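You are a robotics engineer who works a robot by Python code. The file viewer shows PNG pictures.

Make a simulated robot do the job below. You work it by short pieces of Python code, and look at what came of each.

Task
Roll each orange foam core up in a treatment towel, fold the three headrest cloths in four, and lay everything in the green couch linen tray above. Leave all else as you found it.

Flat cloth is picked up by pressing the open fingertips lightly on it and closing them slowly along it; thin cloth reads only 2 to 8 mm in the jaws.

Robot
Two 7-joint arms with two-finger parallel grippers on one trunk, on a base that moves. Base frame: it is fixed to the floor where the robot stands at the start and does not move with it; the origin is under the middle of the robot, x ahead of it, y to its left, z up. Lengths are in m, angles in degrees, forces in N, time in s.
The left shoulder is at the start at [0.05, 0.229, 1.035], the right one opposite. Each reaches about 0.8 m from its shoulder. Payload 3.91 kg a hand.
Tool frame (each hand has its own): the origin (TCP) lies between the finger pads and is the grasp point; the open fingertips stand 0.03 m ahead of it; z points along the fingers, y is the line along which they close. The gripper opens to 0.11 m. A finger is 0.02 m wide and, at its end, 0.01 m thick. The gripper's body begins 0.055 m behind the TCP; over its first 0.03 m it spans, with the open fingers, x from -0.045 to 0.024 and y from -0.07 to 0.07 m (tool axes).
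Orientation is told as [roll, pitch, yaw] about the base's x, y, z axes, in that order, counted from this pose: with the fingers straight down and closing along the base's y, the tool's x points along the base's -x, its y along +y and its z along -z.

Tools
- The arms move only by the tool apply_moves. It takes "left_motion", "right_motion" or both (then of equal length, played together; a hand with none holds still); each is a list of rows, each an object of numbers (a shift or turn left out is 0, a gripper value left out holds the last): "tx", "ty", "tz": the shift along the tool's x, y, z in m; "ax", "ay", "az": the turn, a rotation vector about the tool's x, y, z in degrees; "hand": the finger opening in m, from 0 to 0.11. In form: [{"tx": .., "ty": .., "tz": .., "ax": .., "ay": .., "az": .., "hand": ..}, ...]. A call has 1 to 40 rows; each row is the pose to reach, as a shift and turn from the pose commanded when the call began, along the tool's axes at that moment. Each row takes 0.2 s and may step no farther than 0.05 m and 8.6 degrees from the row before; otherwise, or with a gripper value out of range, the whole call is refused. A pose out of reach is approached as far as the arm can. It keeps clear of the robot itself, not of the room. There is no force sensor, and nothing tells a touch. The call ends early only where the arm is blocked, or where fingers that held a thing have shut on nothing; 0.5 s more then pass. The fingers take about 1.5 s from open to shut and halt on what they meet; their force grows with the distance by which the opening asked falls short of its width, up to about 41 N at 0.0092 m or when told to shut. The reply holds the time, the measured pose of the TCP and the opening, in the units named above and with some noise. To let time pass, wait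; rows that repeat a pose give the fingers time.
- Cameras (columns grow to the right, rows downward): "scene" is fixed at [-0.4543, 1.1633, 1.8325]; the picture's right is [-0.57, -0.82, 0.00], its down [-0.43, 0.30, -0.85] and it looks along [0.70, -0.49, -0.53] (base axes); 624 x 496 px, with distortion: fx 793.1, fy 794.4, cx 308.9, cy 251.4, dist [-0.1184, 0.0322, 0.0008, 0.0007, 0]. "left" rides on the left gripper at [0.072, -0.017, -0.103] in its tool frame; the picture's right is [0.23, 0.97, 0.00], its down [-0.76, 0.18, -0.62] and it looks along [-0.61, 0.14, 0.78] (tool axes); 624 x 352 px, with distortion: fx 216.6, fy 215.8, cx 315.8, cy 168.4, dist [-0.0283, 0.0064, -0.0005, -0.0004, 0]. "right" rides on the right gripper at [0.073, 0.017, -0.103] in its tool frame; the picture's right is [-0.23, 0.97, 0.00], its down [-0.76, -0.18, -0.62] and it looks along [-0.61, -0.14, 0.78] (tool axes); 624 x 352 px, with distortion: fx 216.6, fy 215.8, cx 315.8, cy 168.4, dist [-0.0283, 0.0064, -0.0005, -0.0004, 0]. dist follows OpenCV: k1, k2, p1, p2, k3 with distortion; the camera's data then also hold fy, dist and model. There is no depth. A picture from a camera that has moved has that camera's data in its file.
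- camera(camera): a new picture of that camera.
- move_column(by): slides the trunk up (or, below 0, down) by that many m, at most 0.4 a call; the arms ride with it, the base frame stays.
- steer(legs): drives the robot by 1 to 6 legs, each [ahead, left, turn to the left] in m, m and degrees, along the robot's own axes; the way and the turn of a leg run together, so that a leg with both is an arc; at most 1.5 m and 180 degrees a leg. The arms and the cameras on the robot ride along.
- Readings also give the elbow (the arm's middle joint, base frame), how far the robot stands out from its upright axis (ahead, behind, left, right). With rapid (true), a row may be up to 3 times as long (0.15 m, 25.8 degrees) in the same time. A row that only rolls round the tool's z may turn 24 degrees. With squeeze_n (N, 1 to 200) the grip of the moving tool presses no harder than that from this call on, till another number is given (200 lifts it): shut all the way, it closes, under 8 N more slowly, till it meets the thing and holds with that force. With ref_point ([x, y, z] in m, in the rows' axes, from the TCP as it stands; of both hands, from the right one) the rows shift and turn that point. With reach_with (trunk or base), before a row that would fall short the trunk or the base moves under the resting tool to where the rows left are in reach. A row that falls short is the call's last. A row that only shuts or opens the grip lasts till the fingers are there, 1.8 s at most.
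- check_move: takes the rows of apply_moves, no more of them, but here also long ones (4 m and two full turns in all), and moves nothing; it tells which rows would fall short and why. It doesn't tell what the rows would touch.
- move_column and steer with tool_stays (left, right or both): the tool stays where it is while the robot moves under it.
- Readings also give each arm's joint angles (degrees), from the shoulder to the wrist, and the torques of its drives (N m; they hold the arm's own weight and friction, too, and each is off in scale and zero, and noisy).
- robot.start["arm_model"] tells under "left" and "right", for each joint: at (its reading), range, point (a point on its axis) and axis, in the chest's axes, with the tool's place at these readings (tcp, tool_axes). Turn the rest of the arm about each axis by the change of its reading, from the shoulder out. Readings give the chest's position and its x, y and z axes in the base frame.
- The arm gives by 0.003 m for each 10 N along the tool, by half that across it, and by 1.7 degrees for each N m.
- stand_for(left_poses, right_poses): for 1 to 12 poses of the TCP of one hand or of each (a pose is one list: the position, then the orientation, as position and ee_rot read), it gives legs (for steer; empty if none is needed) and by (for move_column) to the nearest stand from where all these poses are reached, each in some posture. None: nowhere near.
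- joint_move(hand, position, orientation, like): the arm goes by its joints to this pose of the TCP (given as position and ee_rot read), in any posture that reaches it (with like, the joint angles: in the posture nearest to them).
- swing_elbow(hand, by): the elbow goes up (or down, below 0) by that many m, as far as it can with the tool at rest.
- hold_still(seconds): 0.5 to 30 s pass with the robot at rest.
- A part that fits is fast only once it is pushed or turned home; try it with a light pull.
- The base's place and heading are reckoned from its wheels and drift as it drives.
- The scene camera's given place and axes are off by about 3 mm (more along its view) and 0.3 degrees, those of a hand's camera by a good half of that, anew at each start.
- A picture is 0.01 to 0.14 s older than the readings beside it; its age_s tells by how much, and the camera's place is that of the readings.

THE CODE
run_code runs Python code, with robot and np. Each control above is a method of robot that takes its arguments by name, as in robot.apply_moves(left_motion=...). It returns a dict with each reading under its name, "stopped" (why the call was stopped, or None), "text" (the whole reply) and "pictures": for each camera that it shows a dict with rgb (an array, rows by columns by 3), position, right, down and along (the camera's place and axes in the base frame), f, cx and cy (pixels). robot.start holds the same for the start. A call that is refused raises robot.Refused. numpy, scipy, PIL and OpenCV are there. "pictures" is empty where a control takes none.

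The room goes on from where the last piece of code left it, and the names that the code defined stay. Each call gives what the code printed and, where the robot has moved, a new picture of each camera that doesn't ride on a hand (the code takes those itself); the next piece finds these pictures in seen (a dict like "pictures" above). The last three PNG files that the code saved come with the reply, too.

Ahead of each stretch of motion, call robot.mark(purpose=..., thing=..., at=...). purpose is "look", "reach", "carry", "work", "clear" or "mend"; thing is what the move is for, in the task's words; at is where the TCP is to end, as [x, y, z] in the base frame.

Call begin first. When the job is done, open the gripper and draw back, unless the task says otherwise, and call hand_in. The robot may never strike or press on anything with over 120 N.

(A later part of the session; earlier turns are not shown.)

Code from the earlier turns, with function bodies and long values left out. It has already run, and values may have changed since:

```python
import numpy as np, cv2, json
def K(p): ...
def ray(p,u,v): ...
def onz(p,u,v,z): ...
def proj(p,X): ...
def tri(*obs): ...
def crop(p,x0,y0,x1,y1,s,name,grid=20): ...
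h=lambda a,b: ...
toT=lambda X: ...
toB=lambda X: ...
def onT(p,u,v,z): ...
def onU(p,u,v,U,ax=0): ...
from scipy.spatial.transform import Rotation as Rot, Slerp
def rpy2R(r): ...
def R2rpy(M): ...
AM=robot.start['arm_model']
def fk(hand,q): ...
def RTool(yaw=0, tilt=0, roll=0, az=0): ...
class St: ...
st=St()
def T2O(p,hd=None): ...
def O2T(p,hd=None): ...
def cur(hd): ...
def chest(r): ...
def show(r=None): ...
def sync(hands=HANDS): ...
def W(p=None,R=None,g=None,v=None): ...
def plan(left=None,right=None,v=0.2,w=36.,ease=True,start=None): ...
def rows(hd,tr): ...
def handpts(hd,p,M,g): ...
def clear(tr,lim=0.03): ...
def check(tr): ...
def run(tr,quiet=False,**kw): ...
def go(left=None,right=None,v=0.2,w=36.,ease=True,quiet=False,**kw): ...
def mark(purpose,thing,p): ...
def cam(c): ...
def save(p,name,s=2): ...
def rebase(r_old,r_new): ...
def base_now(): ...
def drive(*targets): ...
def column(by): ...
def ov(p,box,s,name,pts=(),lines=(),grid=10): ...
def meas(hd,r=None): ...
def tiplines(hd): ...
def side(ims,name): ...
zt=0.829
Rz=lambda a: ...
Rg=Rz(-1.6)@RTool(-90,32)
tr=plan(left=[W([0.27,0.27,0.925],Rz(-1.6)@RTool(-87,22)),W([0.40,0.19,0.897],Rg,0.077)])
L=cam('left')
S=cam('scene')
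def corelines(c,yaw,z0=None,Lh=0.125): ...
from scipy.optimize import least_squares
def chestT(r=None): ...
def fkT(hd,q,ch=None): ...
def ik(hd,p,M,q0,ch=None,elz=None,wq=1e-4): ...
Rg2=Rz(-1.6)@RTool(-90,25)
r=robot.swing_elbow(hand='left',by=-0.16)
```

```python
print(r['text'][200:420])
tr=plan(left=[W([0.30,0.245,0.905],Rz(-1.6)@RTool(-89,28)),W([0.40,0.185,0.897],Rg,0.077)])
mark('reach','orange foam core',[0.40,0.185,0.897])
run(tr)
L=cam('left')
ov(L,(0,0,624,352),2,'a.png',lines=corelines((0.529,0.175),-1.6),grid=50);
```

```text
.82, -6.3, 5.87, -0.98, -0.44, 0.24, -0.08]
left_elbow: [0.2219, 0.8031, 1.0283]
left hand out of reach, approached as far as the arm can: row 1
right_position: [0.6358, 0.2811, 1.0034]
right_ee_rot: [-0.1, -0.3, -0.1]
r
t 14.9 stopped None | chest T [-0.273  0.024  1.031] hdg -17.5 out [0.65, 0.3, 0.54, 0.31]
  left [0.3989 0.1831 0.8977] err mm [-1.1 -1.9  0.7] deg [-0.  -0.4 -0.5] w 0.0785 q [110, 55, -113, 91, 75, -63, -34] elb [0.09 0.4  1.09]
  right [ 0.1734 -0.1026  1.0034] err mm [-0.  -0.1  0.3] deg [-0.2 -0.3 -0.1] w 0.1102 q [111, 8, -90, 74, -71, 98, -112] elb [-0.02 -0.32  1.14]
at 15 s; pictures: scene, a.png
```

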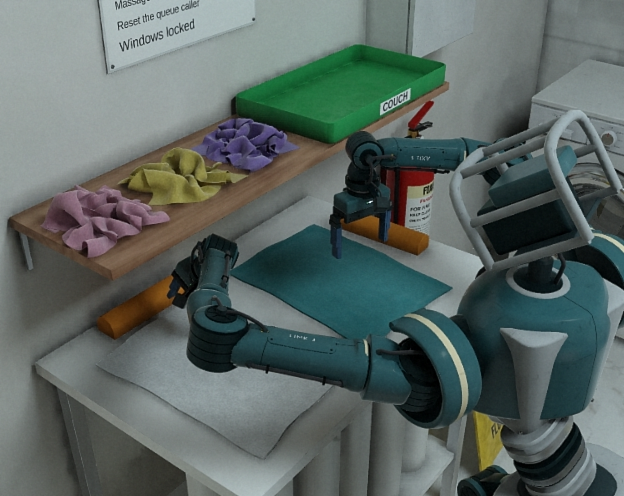

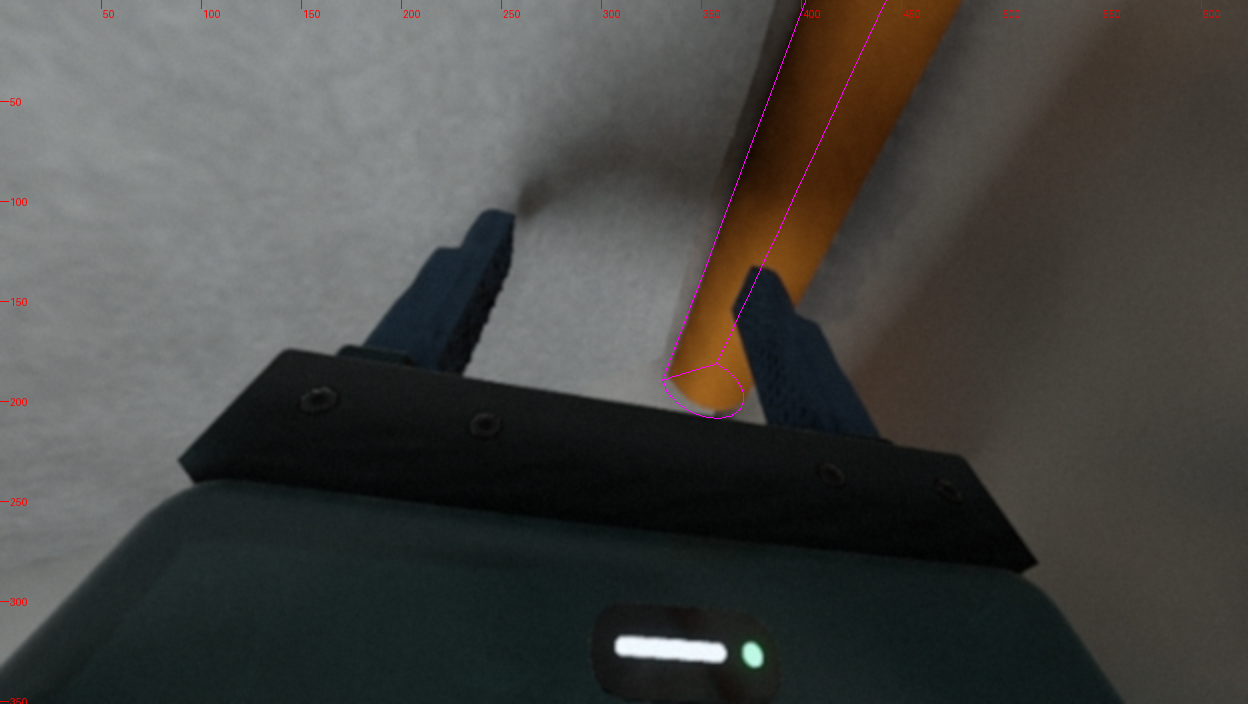

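```python
G=np.array([0.5153,0.177,0.8778])
tr=plan(left=[W([0.492,0.177,0.894],Rz(-1.6)@RTool(-90,30),0.068,v=0.15),W(G,Rg2,v=0.05)])
check(tr)
mark('reach','orange foam core',G)
run(tr)
L=cam('left');S=cam('scene')
ov(L,(0,0,624,352),2,'a.png',lines=corelines((0.529,0.175),-1.6),grid=50)
ov(S,(80,220,240,350),6,'b.png',lines=tiplines('left'),grid=20);
```

```text
rows 7 clear {('left', 'tip', 'table'): (0.003, 6), ('left', 'wrist', 'shelf'): (0.022, 1), ('left', 'tip', 'wall'): (0.0079, 6), ('left', 'fing', 'wall'): (0.0151, 6), ('left', 'body', 'wall'): (0.0198, 6), ('left', 'fing', 'table'): (0.0277, 6)}
every row is in reach
t 16.6 stopped None | chest T [-0.273  0.024  1.032] hdg -17.5 out [0.76, 0.3, 0.46, 0.31]
  left [0.5135 0.1743 0.8791] err mm [-1.8 -2.7  1.3] deg [ 0.1 -0.4 -0.5] w 0.0695 q [97, 30, -106, 37, 94, -64, -66] elb [0.15 0.28 1.06]
  right [ 0.1734 -0.1024  1.0034] err mm [-0.1  0.1  0.3] deg [-0.2 -0.3 -0.1] w 0.1102 q [111, 8, -90, 74, -71, 98, -112] elb [-0.02 -0.32  1.14]
at 17 s; pictures: scene, a.png, b.png
```

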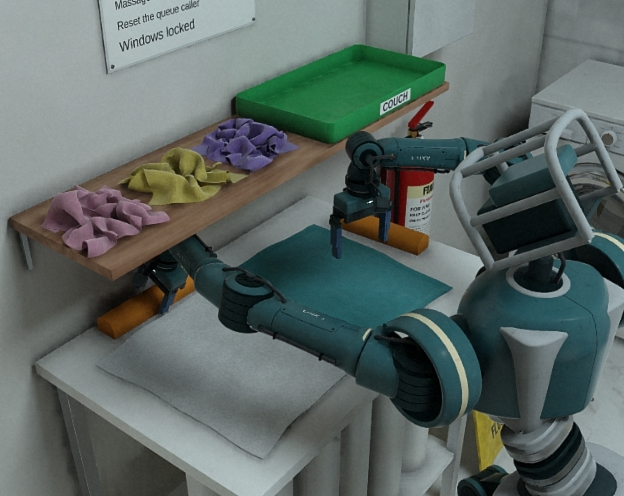

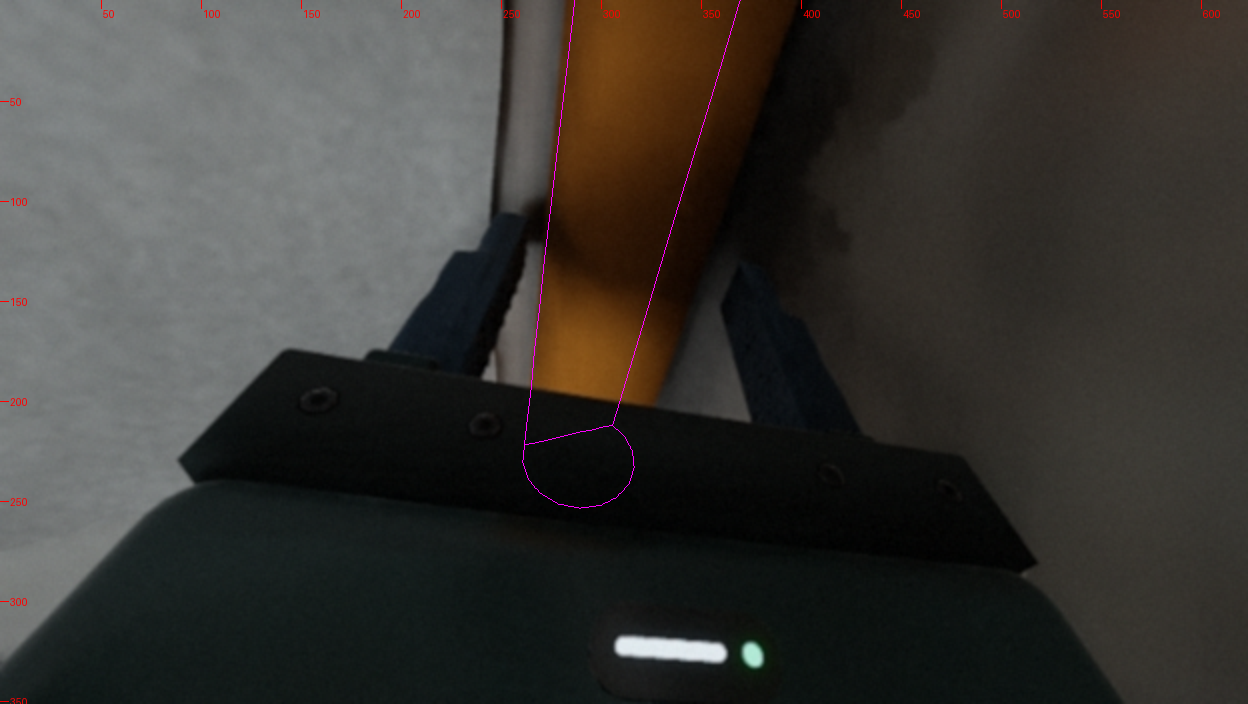

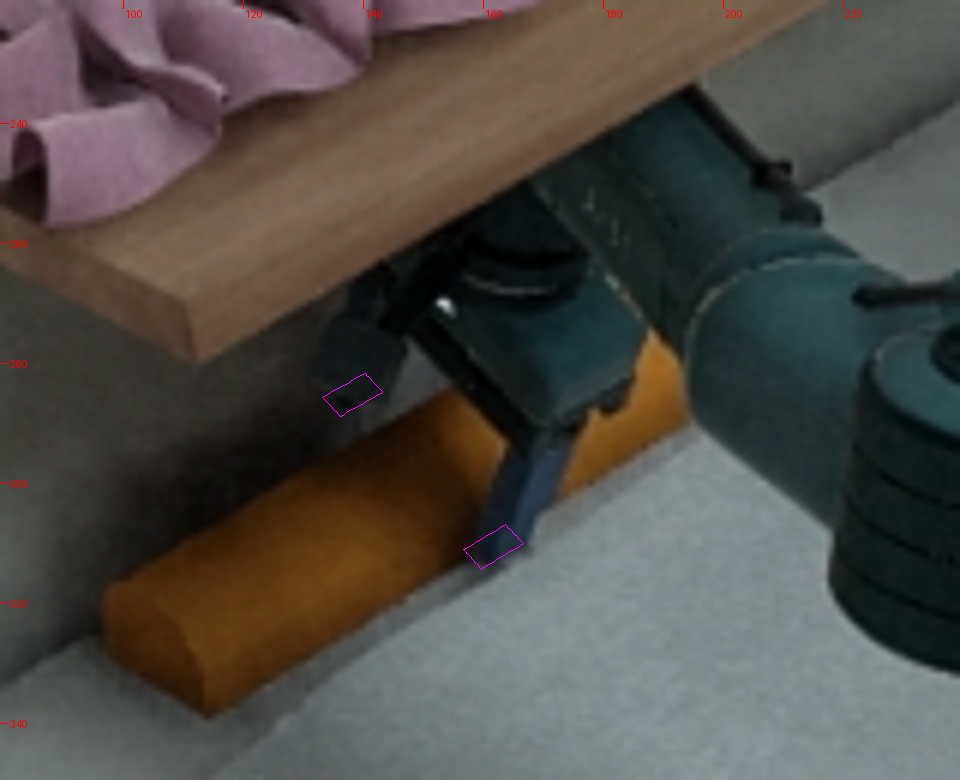

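```python
sync()
def grip(hands,g,n=None,dz=0,reps=1,dp=None):
    tr={}
    for hd in hands:
        p,M,_=cur(hd); q=p+M[:,2]*dz+(np.zeros(3) if dp is None else np.array(dp[hd])); tr[hd]=[(q,M,g)]*reps
    return run(tr,**({'squeeze_n':n} if n else {}))
p,M,g=cur('left')
q=p+M[:,2]*0.004+[0.001,0,0]
run({'left':[((p+q)/2,M,0.060),(q,M,0.045),(q,M,0.0)]},squeeze_n=15)
L=cam('left');save(L,'a.png')
```

```text
t 20.8 stopped None | chest T [-0.273  0.024  1.032] hdg -17.5 out [0.75, 0.3, 0.46, 0.31]
  left [0.5168 0.1743 0.8781] err mm [0.6 0.  2.6] deg [-0.1  0.1  0.1] w 0.0356 q [96, 29, -105, 34, 94, -64, -68] elb [0.15 0.27 1.06]
  right [ 0.1732 -0.1025  1.0035] err mm [-0.3 -0.1  0.1] deg [ 0. -0.  0.] w 0.1102 q [111, 8, -90, 74, -71, 98, -112] elb [-0.02 -0.32  1.14]
at 21 s; pictures: scene, a.png
```

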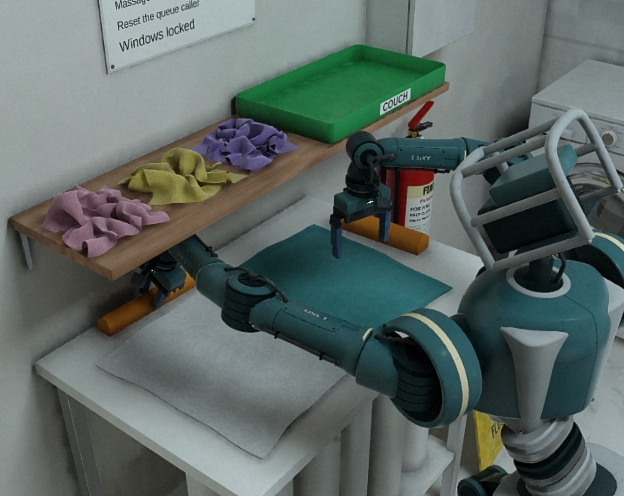

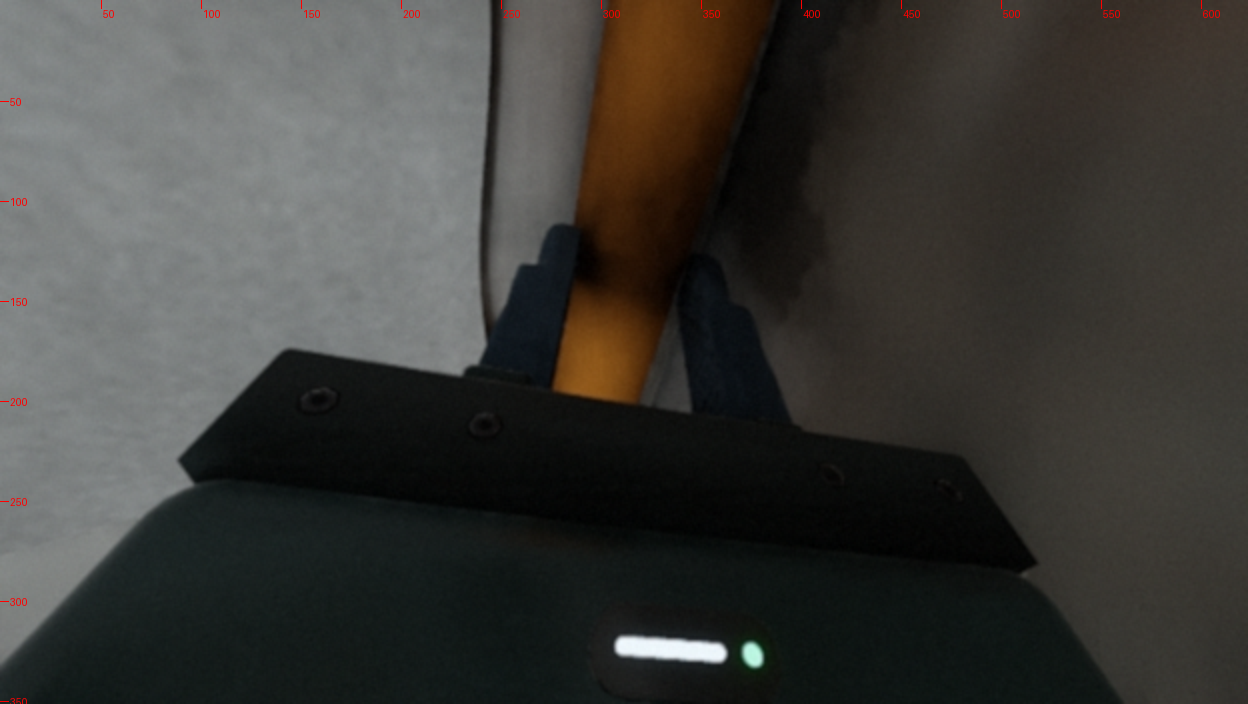

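```python
S=cam('scene')
def bright(p,gam=0.55):
    q=dict(p); q['rgb']=(255*(p['rgb']/255.)**gam).astype(np.uint8); return q
def avg(c,n=4):
    ps=[cam(c) for _ in range(n)]; q=dict(ps[-1]); q['rgb']=np.mean([x['rgb'] for x in ps],0).round().astype(np.uint8); return q
S=avg('scene');L=avg('left')
ov(bright(S),(85,250,215,350),9,'b.png',lines=tiplines('left'),grid=10)
ov(bright(L),(220,0,440,220),5,'a.png',lines=tiplines('left'),grid=20);
print(st.r['left_joint torques'])
```

```text
[16.07, -1.67, 2.41, -0.9, -0.11, 0.18, -0.08]
at 21 s; pictures: b.png, a.png
```

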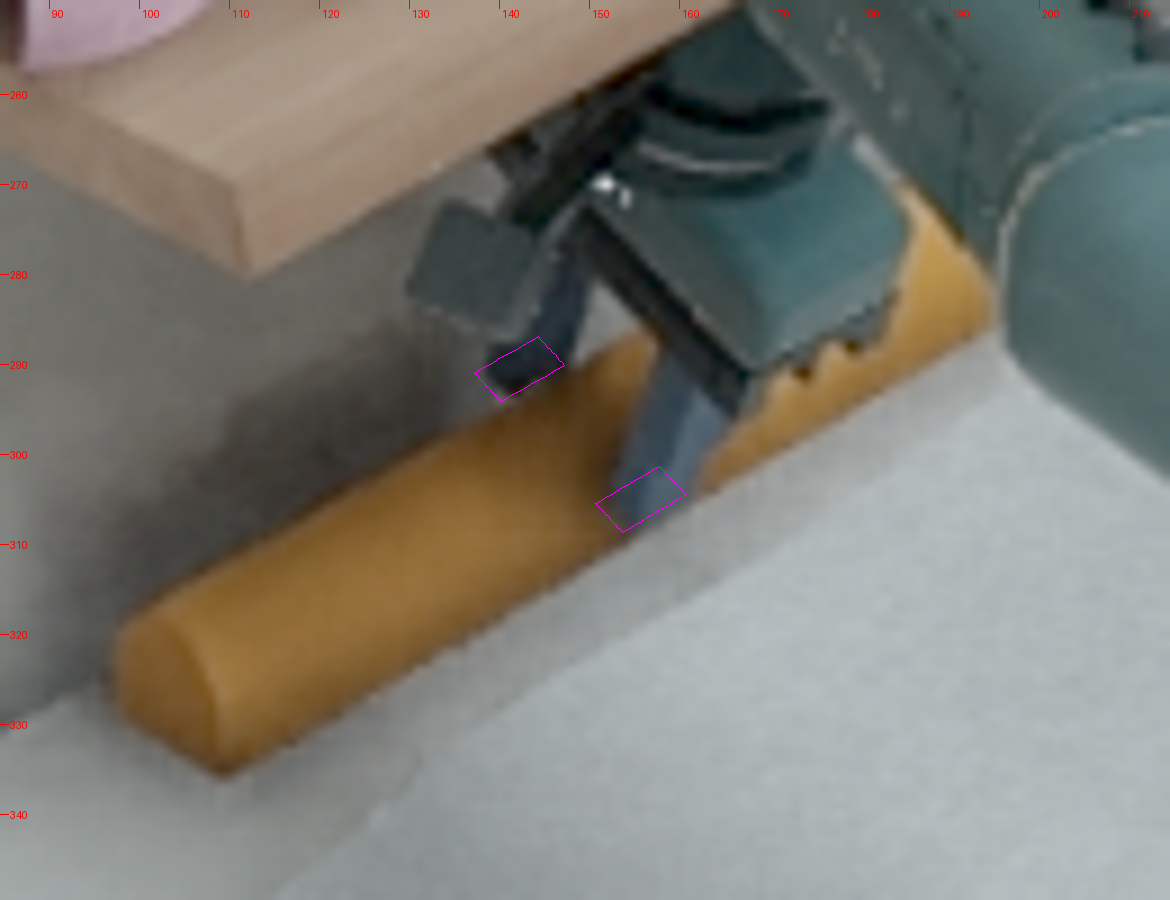

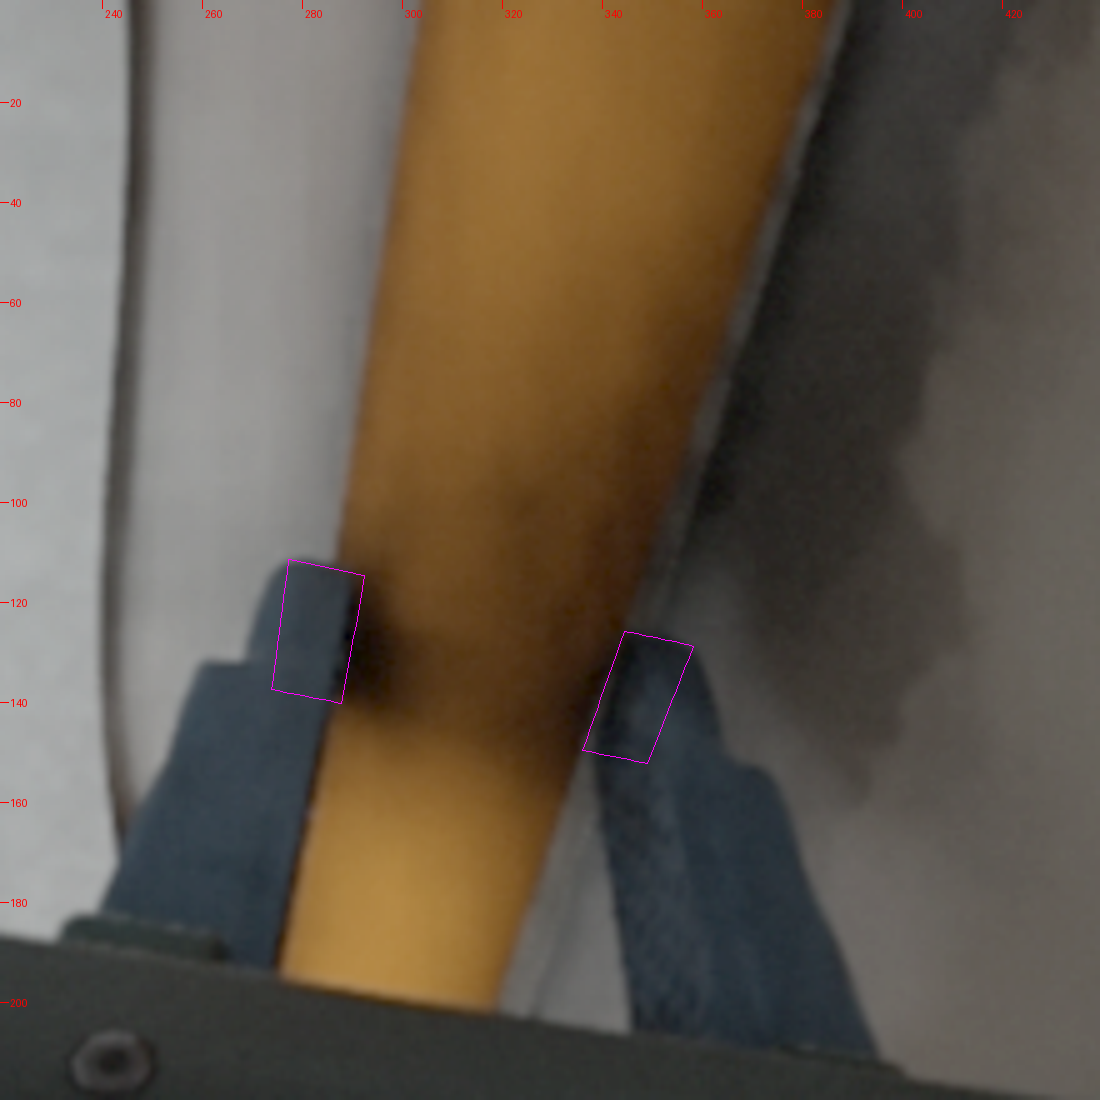

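```python
Rp=Rz(1.8)@RTool(-90,25)
tr=plan(left=[W([0.503,0.175,0.893],Rz(-1.6)@RTool(-90,27),v=0.08),W([0.33,0.205,0.902],Rp),W([0.20,0.220,0.897],Rp)])
check(tr)
mark('carry','orange foam core',[0.195,0.22,0.881])
run(tr)
S=avg('scene');L=avg('left')
ov(S,(80,260,380,480),4,'b.png',lines=corelines((0.218,0.221),1.8,zt+0.018),grid=20)
ov(L,(0,0,624,352),2,'a.png',lines=corelines((0.218,0.221),1.8,zt+0.018),grid=50);
```

```text
rows 11 clear {('left', 'tip', 'table'): (0.0224, 0), ('left', 'body', 'wall'): (0.0226, 0), ('left', 'wrist', 'shelf'): (0.0092, 4)}
every row is in reach
t 23.7 stopped None | chest T [-0.273  0.024  1.032] hdg -17.5 out [0.51, 0.3, 0.6, 0.31]
  left [0.2009 0.2199 0.8973] err mm [ 0.9 -0.1  0.3] deg [0.1 0.1 0. ] w 0.0313 q [119, 79, -112, 133, 74, -84, -17] elb [0.   0.49 1.06]
  right [ 0.1734 -0.1026  1.0033] err mm [ 0.  -0.2 -0.1] deg [ 0. -0.  0.] w 0.1102 q [111, 8, -90, 74, -71, 98, -112] elb [-0.02 -0.32  1.14]
at 24 s; pictures: scene, b.png, a.png
```

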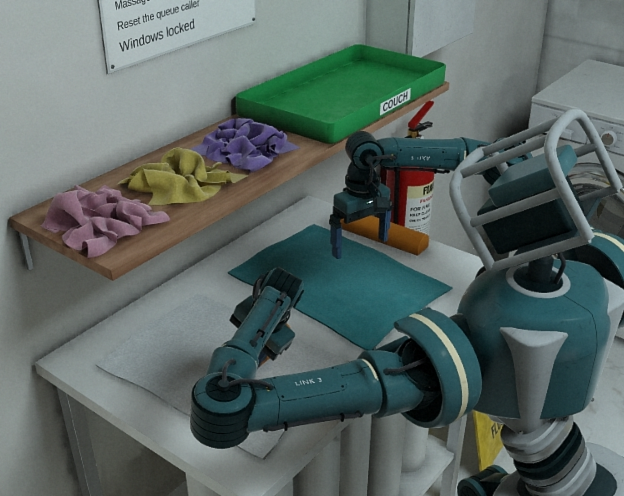

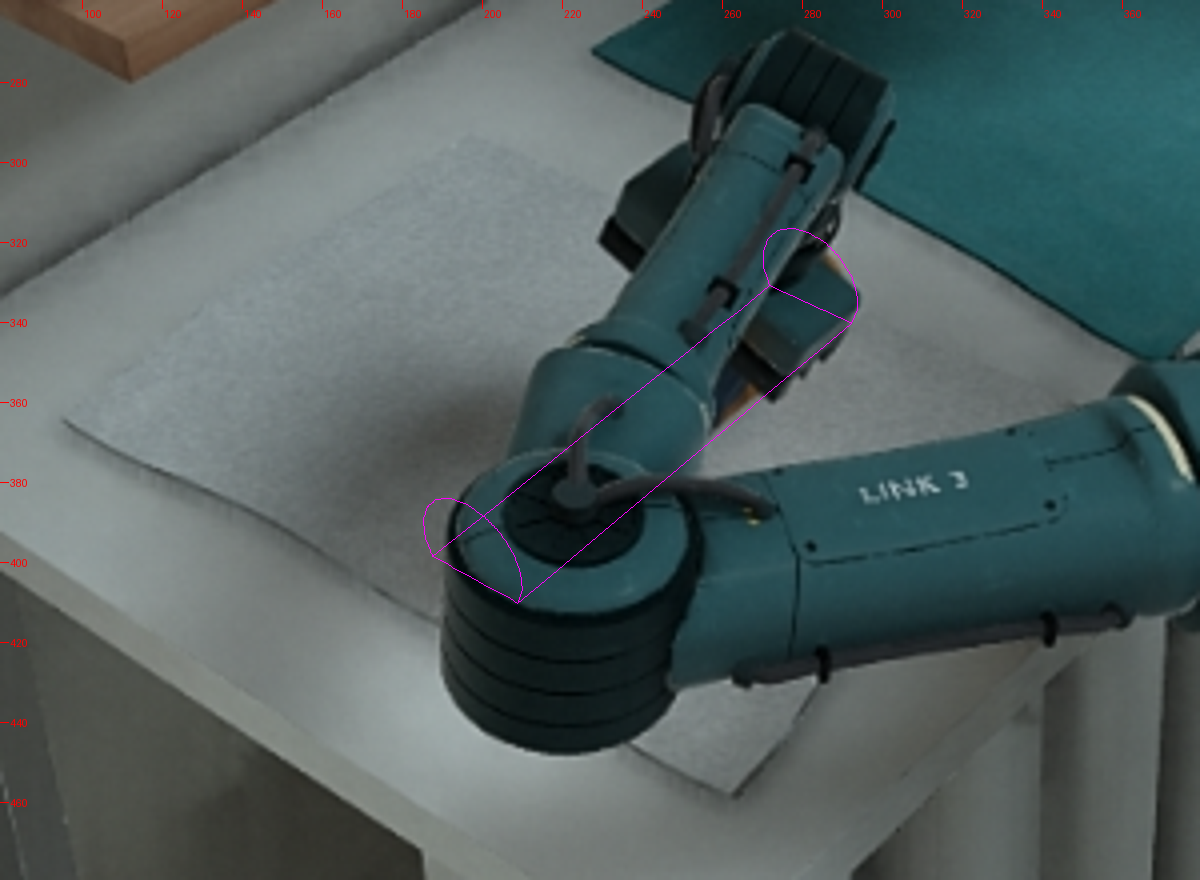

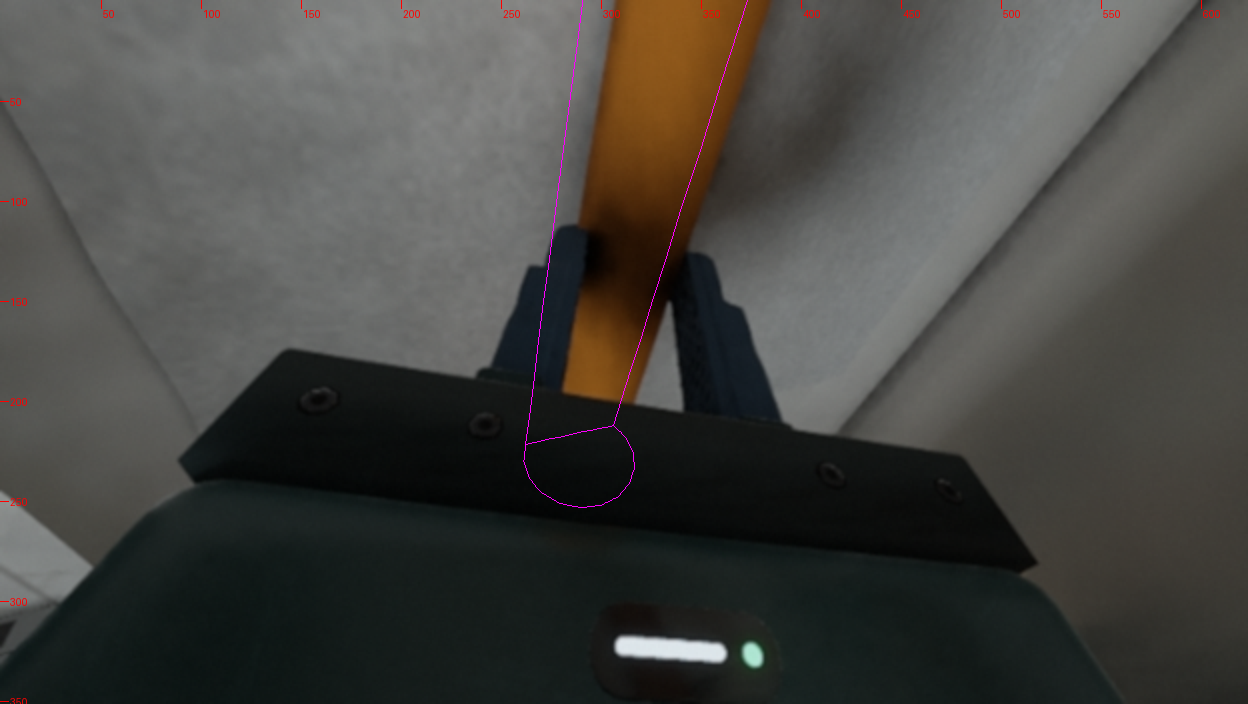

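```python
Pp=np.array([0.197,0.220,0.8825])
go(left=[W(Pp,v=0.05)],quiet=True)
mark('clear','orange foam core',[0.16,0.27,0.96])
M=cur('left')[1]
run({'left':[(Pp+[0,0,0.002],M,0.072)]+[(Pp+[0,0,0.002],M,0.0721)]})
go(left=[W(Pp-M[:,2]*0.045,v=0.12),W([0.15,0.30,0.955],RTool(-55,8),0.06)])
S=avg('scene');L=avg('left');R=avg('right')
ov(S,(80,260,380,480),4,'b.png',lines=corelines((0.213,0.221),1.8,zt+0.002),grid=20)
ov(L,(0,0,624,352),2,'a.png',lines=corelines((0.213,0.221),1.8,zt+0.002),grid=50)
ov(R,(400,0,624,250),4,'c.png',lines=corelines((0.213,0.221),1.8,zt+0.002),grid=50);
```

```text
t 25.2 stopped None | chest T [-0.273  0.023  1.032] hdg -17.5 out [0.51, 0.3, 0.6, 0.31]
  left [0.1982 0.2197 0.8854] err mm [ 1.2 -0.3  0.9] deg [-0.1  0.2  0.2] w 0.0716 q [117, 80, -113, 134, 72, -82, -16] elb [0.   0.49 1.06]
  right [ 0.1734 -0.1025  1.0034] err mm [-0.  -0.1  0. ] deg [ 0. -0.  0.] w 0.1102 q [111, 8, -90, 74, -71, 98, -112] elb [-0.02 -0.32  1.14]
t 27.2 stopped None | chest T [-0.273  0.024  1.033] hdg -17.5 out [0.51, 0.3, 0.6, 0.31]
  left [0.1506 0.2995 0.956 ] err mm [ 0.6 -0.5  1. ] deg [-0.1  0.  -0. ] w 0.0608 q [129, 91, -104, 126, 98, -105, -2] elb [-0.05  0.52  1.04]
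  right [ 0.1733 -0.1026  1.0033] err mm [-0.2 -0.2 -0.1] deg [ 0. -0.  0.] w 0.1102 q [111, 8, -90, 74, -71, 98, -112] elb [-0.02 -0.32  1.14]
at 27 s; pictures: scene, b.png, a.png, c.png
```

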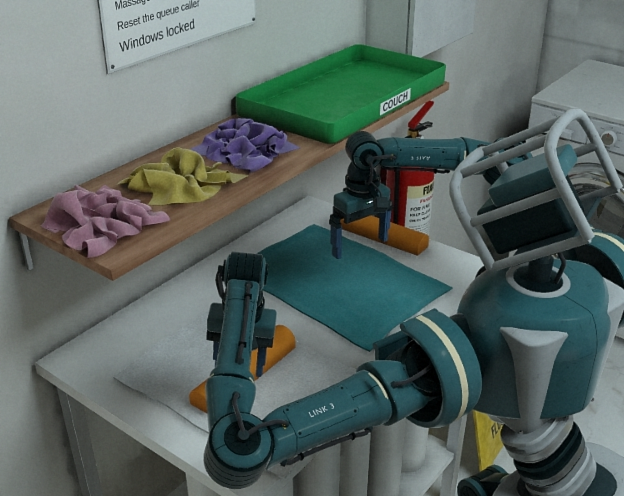

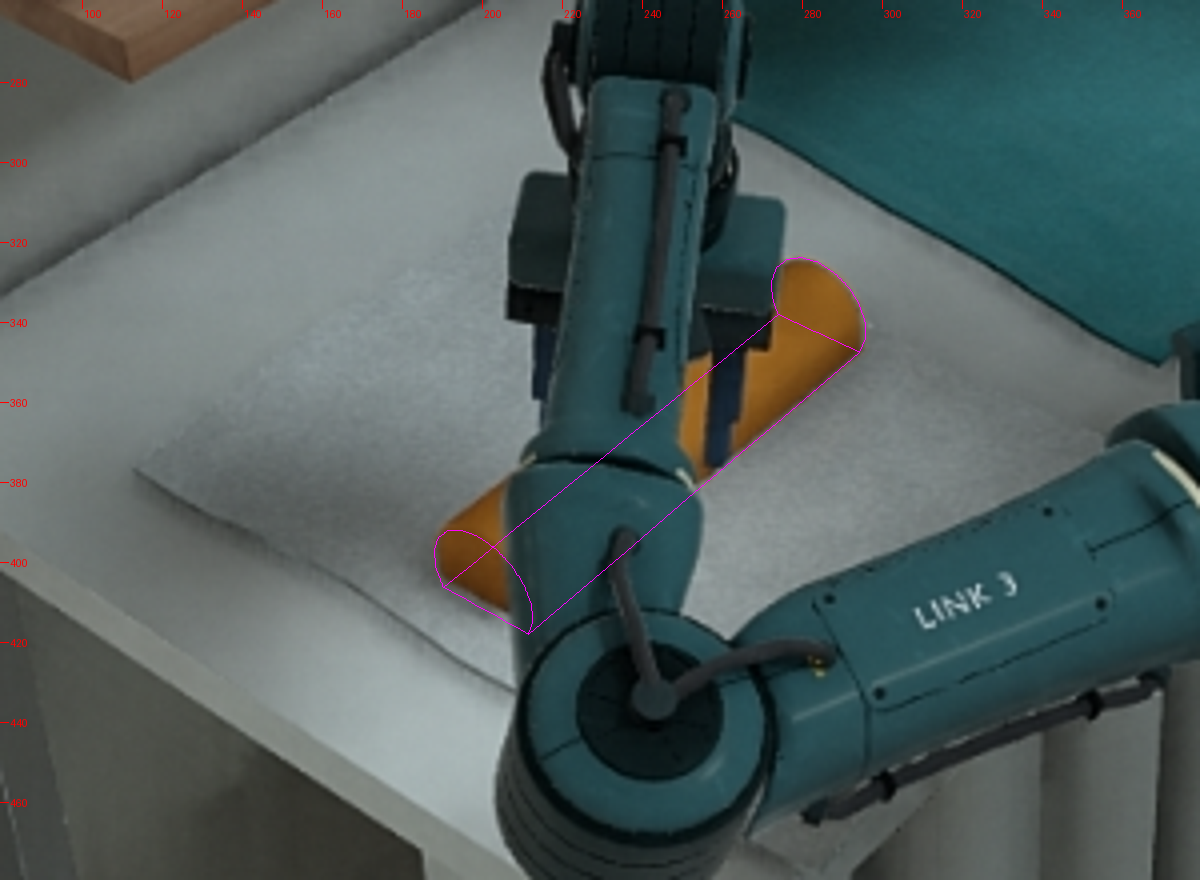

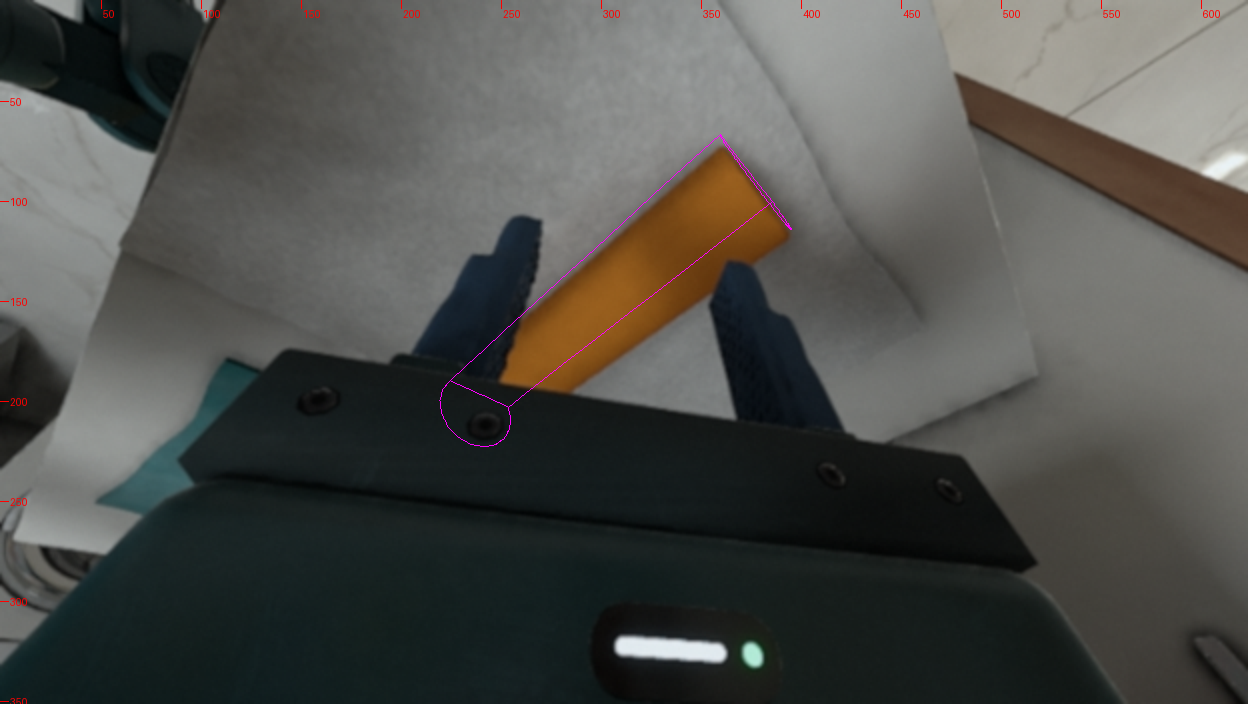

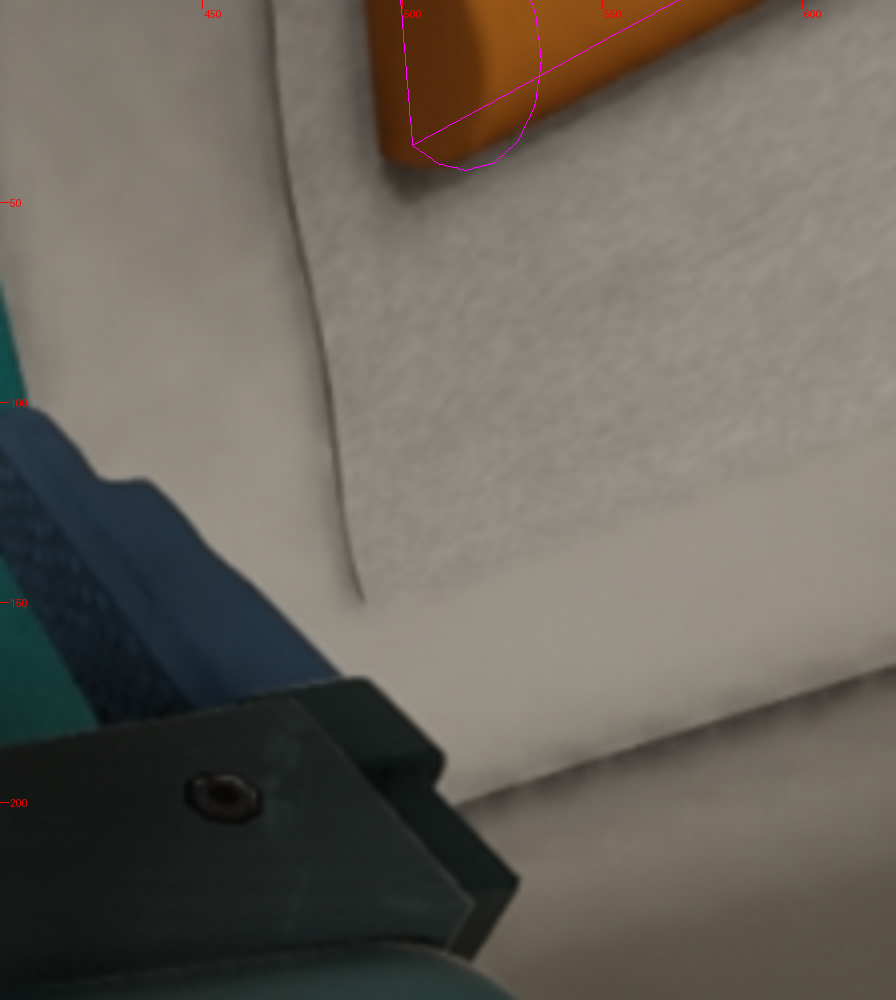

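```python
z=zt+.002
print('w fl',onz(S,113,377,z),onz(L,*h(926,326),z),'w fr',onz(R,490.5,149.5,z),'w nr',onz(L,*h(120,244),z),onz(L,*h(122,250),z))
print('left edge',[onz(L,*h(*q),z)[:2] for q in((722,0),(797,120),(850,228))],'right edge',[onz(R,*q,z)[:2] for q in((467,0),(472,50),(481,95))])
print('core near-left bottom',onz(L,*h(722,146),z),'far-right bottom',onz(R,495.5,39,z),'near right bottom',onz(S,294,346,z),'far-left',onz(S,190,404,z))
print('table',onz(L,*h(1037,375),zt),onz(L,*h(933,0),zt),onz(L,*h(15,538),zt),'teal',onz(L,*h(227,357),z),onz(L,*h(97,500),z))
ov(bright(L,.8),(40,0,240,190),6,'a.png',grid=20)
save(R,'b.png')
ov(S,(230,400,400,496),6,'c.png',grid=20);
```

```text
w fl [0.4106 0.381  0.831 ] [0.4162 0.385  0.831 ] w fr [0.4057 0.0739 0.831 ] w nr [0.0044 0.0781 0.831 ] [0.0059 0.0743 0.831 ]
left edge [array([0.1381, 0.3764]), array([0.2042, 0.3779]), array([0.2854, 0.3737])] right edge [array([0.1888, 0.0667]), array([0.241 , 0.0653]), array([0.3039, 0.0691])]
core near-left bottom [0.1888 0.3428 0.831 ] far-right bottom [0.2423 0.0897 0.831 ] near right bottom [0.1946 0.0919 0.831 ] far-left [0.2399 0.3427 0.831 ]
table [0.5768 0.4475 0.829 ] [0.2011 0.4469 0.829 ] [ 0.0085 -0.4185  0.829 ] teal [0.0703 0.0183 0.831 ] [ 0.0489 -0.2718  0.831 ]
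at 27 s; pictures: a.png, b.png, c.png
```

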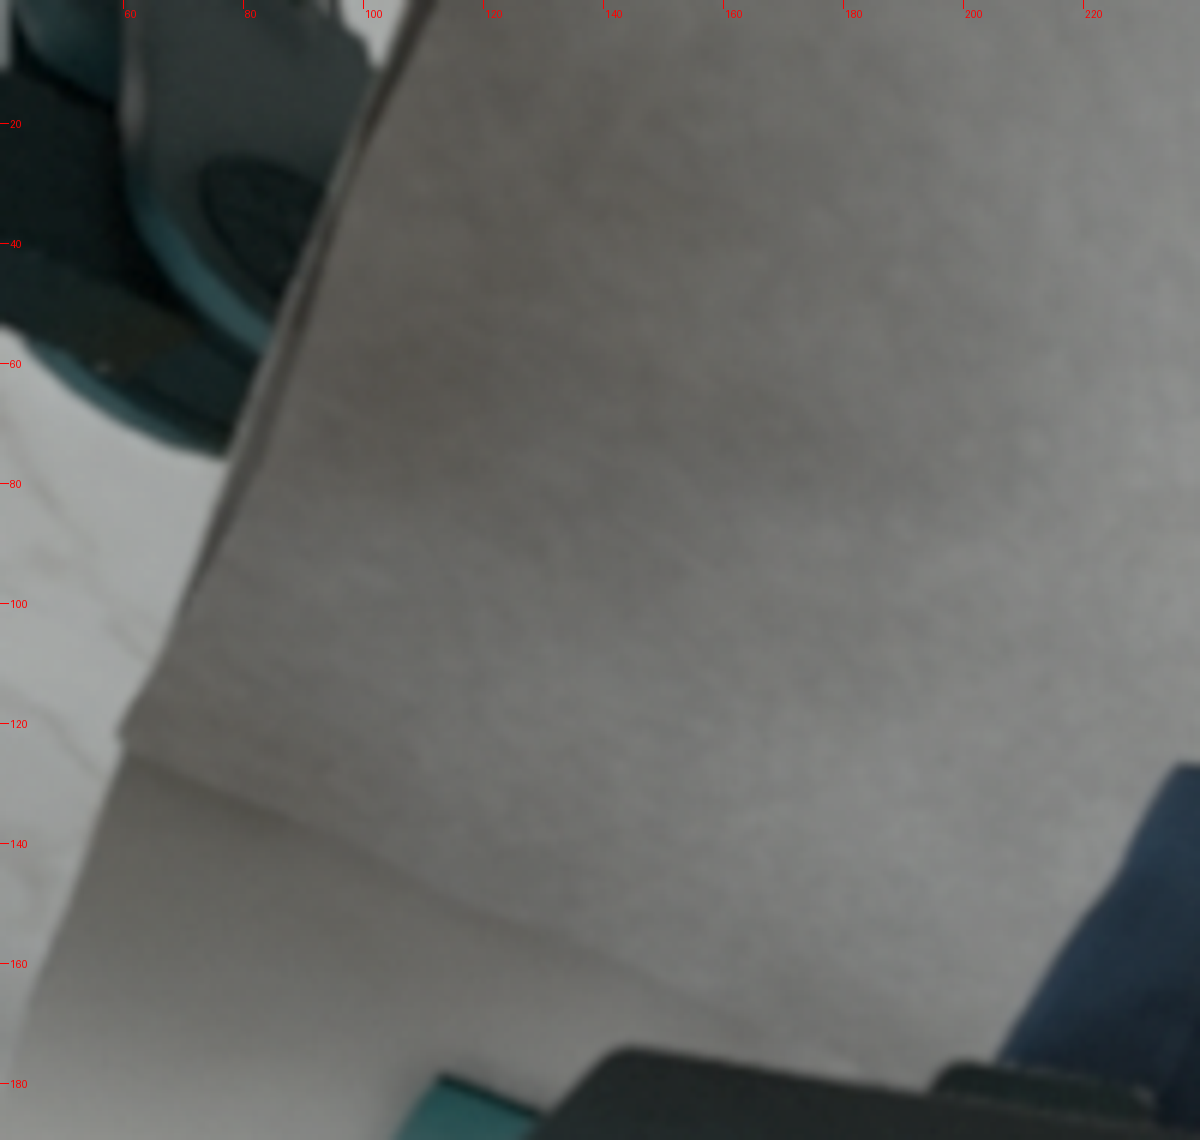

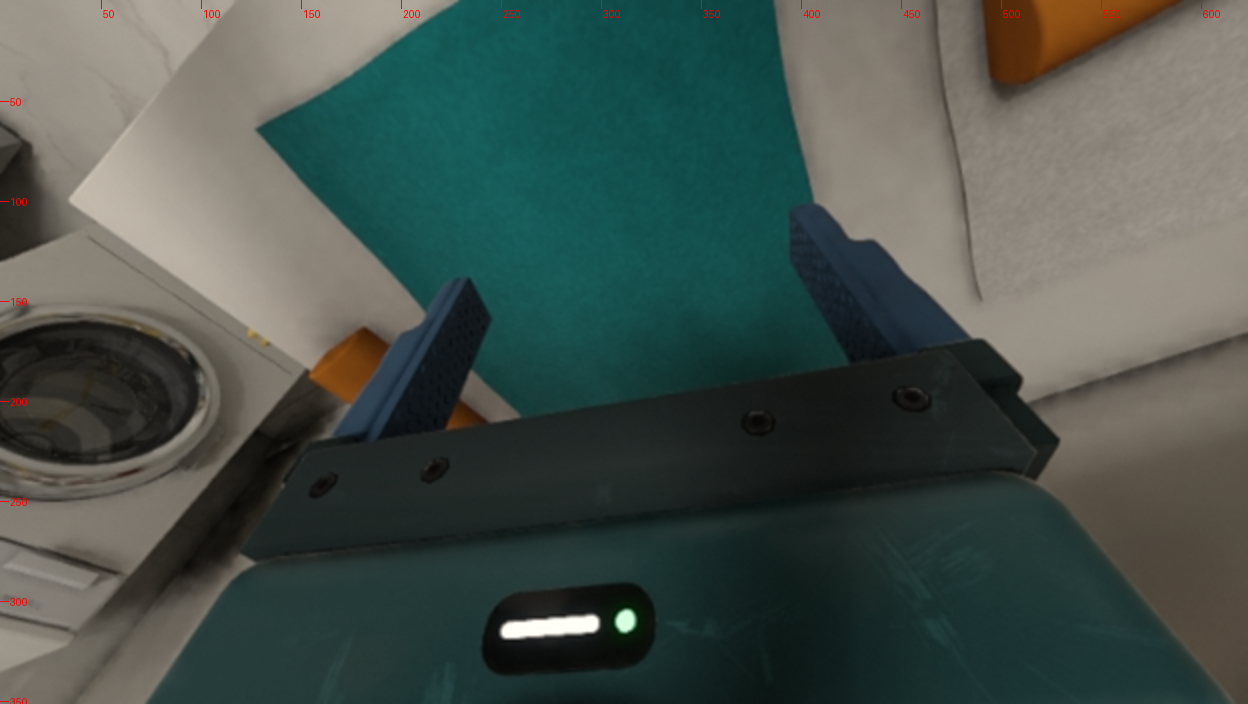

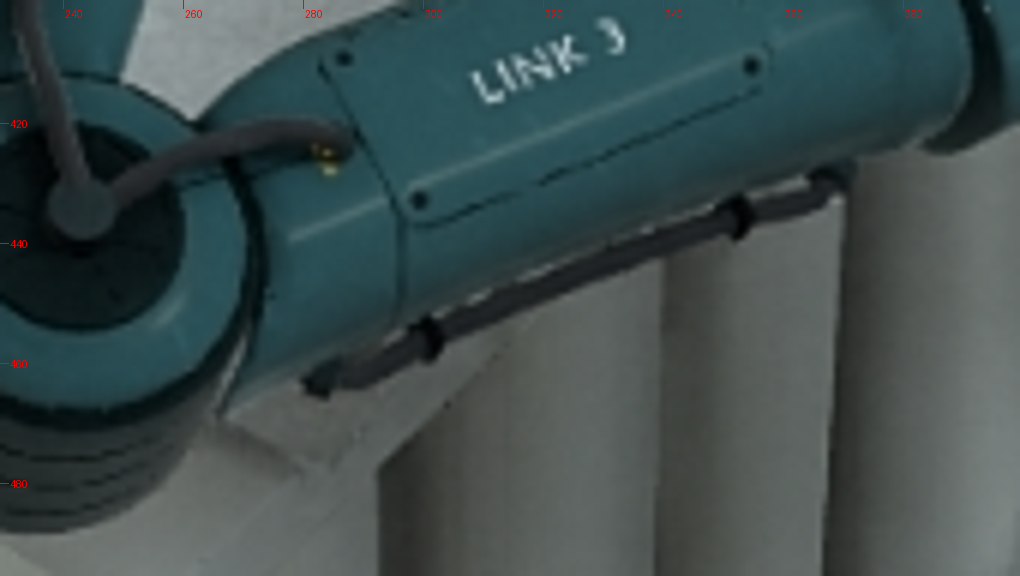

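```python
Rv=RTool(-90+0.5,0)
G=np.array([0.216,0.217,zt+0.011+0.03])
tr=plan(left=[W([0.212,0.222,0.925],Rv,0.078),W(G,v=0.08)])
check(tr)
mark('mend','orange foam core',G)
run(tr,quiet=True)
run({'left':[(G,Rv,0.047)]},squeeze_n=8)
S1=avg('scene')
go(left=[W(G+[0,0,0.02],v=0.06)])
S=avg('scene');L=avg('left');R=avg('right')
side([ov(S1,(90,290,330,480),3,'b.png',grid=20),ov(S,(90,290,330,480),3,'b.png',grid=20)],'b.png')
ov(bright(R,.8),(450,0,624,160),5,'c.png',grid=20); save(L,'a.png')
```

```text
rows 10 clear {('left', 'tip', 'table'): (0.011, 9)}
every row is in reach
t 31.9 stopped None | chest T [-0.273  0.024  1.032] hdg -17.5 out [0.51, 0.3, 0.58, 0.31]
  left [0.2174 0.2164 0.8712] err mm [ 1.4 -0.6  1.2] deg [-0.1 -0.   0.2] w 0.0508 q [114, 69, -113, 112, 98, -86, -31] elb [0.04 0.46 1.08]
  right [ 0.1733 -0.1025  1.0032] err mm [-0.1 -0.1 -0.2] deg [ 0. -0.  0.] w 0.1102 q [111, 8, -90, 74, -71, 98, -112] elb [-0.02 -0.32  1.14]
!! time_s: 32.9
left_position: [0.5757, 0.5946, 0.8906]
left_ee_rot: [0.0, -0.2, -71.8]
left_grip_width: 0.0464
left_joint angles: [117.7, 68.8, -113.9, 111.6, 99.9, -88.4, -31.3]
left_joint torques: [9.65, -5.1, 6.26, -1.43, -0.12, -0.05, -0.07]
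left_elbow: [0.335, 0.7751, 1.0851]
right_position: [0.6357, 0.2812, 1.0032]
right_ee_rot: [-0.1, -0.3, -0.1]
right_grip_width: 0.1102
right_joint angles: [111.2, 7.5, -90.1, 74.2, -70.8, 98.1, -111.9]
right_joint torques: [13.99, 2.05, 5.64, -0.79, 0.04, -0.07, -0.12]
right_elbow: [0.507, 0.0141, 1.144]
left joints allow a turn about the tool's z of: [140.0, -200.0]
trunk travel left (down, up): [-0.252, 0.251]
robot x, y, heading: [0.1638, 0.2622, 0.0]
stands out: [0.51, 0.3, 0.58, 0.31]
chest position: [0.1673, 0.2635, 1.0327]
chest axes: [[1.0, 0.0005, -0.0001], [-0.0005, 1.0, -0.0001], [0.0001, 0.0001, 1.0]]
stopped in row 2 (left hand): the held thing left the tool; the commanded pose is now the measured one
t 32.9 stopped stopped in row 2 (left hand): the held thing left the tool; the commanded pose is now the measured one | chest T [-0.273  0.024  1.033] hdg -17.5 out [0.51, 0.3, 0.58, 0.31]
  left [0.2163 0.2166 0.8906] err mm [ 0.3 -0.4  0.6] deg [-0.2 -0.   0.2] w 0.0464 q [118, 69, -114, 112, 100, -88, -31] elb [0.04 0.46 1.09]
  right [ 0.1733 -0.1024  1.0032] err mm [-0.1  0.  -0.2] deg [ 0. -0.  0.] w 0.1102 q [111, 8, -90, 74, -71, 98, -112] elb [-0.02 -0.32  1.14]
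Traceback (most recent call last):
  File "code22", line 10, in <module>
    go(left=[W(G+[0,0,0.02],v=0.06)])
    ~~^^^^^^^^^^^^^^^^^^^^^^^^^^^^^^^
  File "code7", line 102, in go
    def go(left=None,right=None,v=0.2,w=36.,ease=True,quiet=False,**kw): return run(plan(left,right,v,w,ease),quiet,**kw)
                                                                                ~~~^^^^^^^^^^^^^^^^^^^^^^^^^^^^^^^^^^^^^^
  File "code7", line 99, in run
    print('!!',r['text']); show(); sync(tuple(tr)); raise RuntimeError('stopped')
                                                    ^^^^^^^^^^^^^^^^^^^^^^^^^^^^^
RuntimeError: stopped
at 33 s; pictures: scene
```

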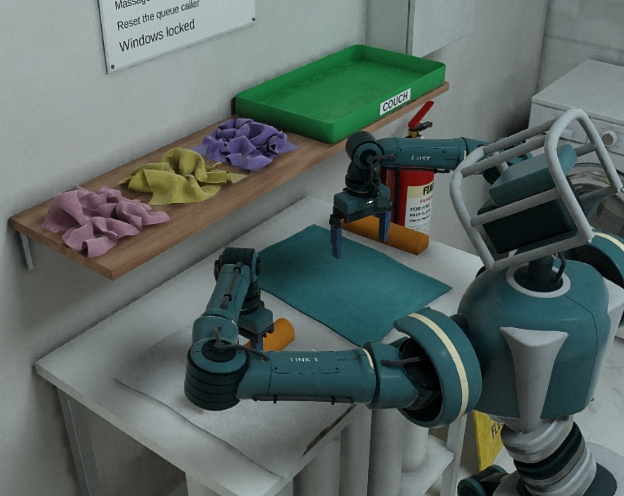

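```python
S=avg('scene');L=avg('left');R=avg('right')
side([ov(S1,(190,290,380,490),3,'b.png',grid=20),ov(S,(190,290,380,490),3,'b.png',grid=20)],'b.png')
ov(bright(R,.8),(450,0,624,160),5,'c.png',grid=20); save(L,'a.png')
```

```text
at 33 s; pictures: b.png, c.png, a.png
```

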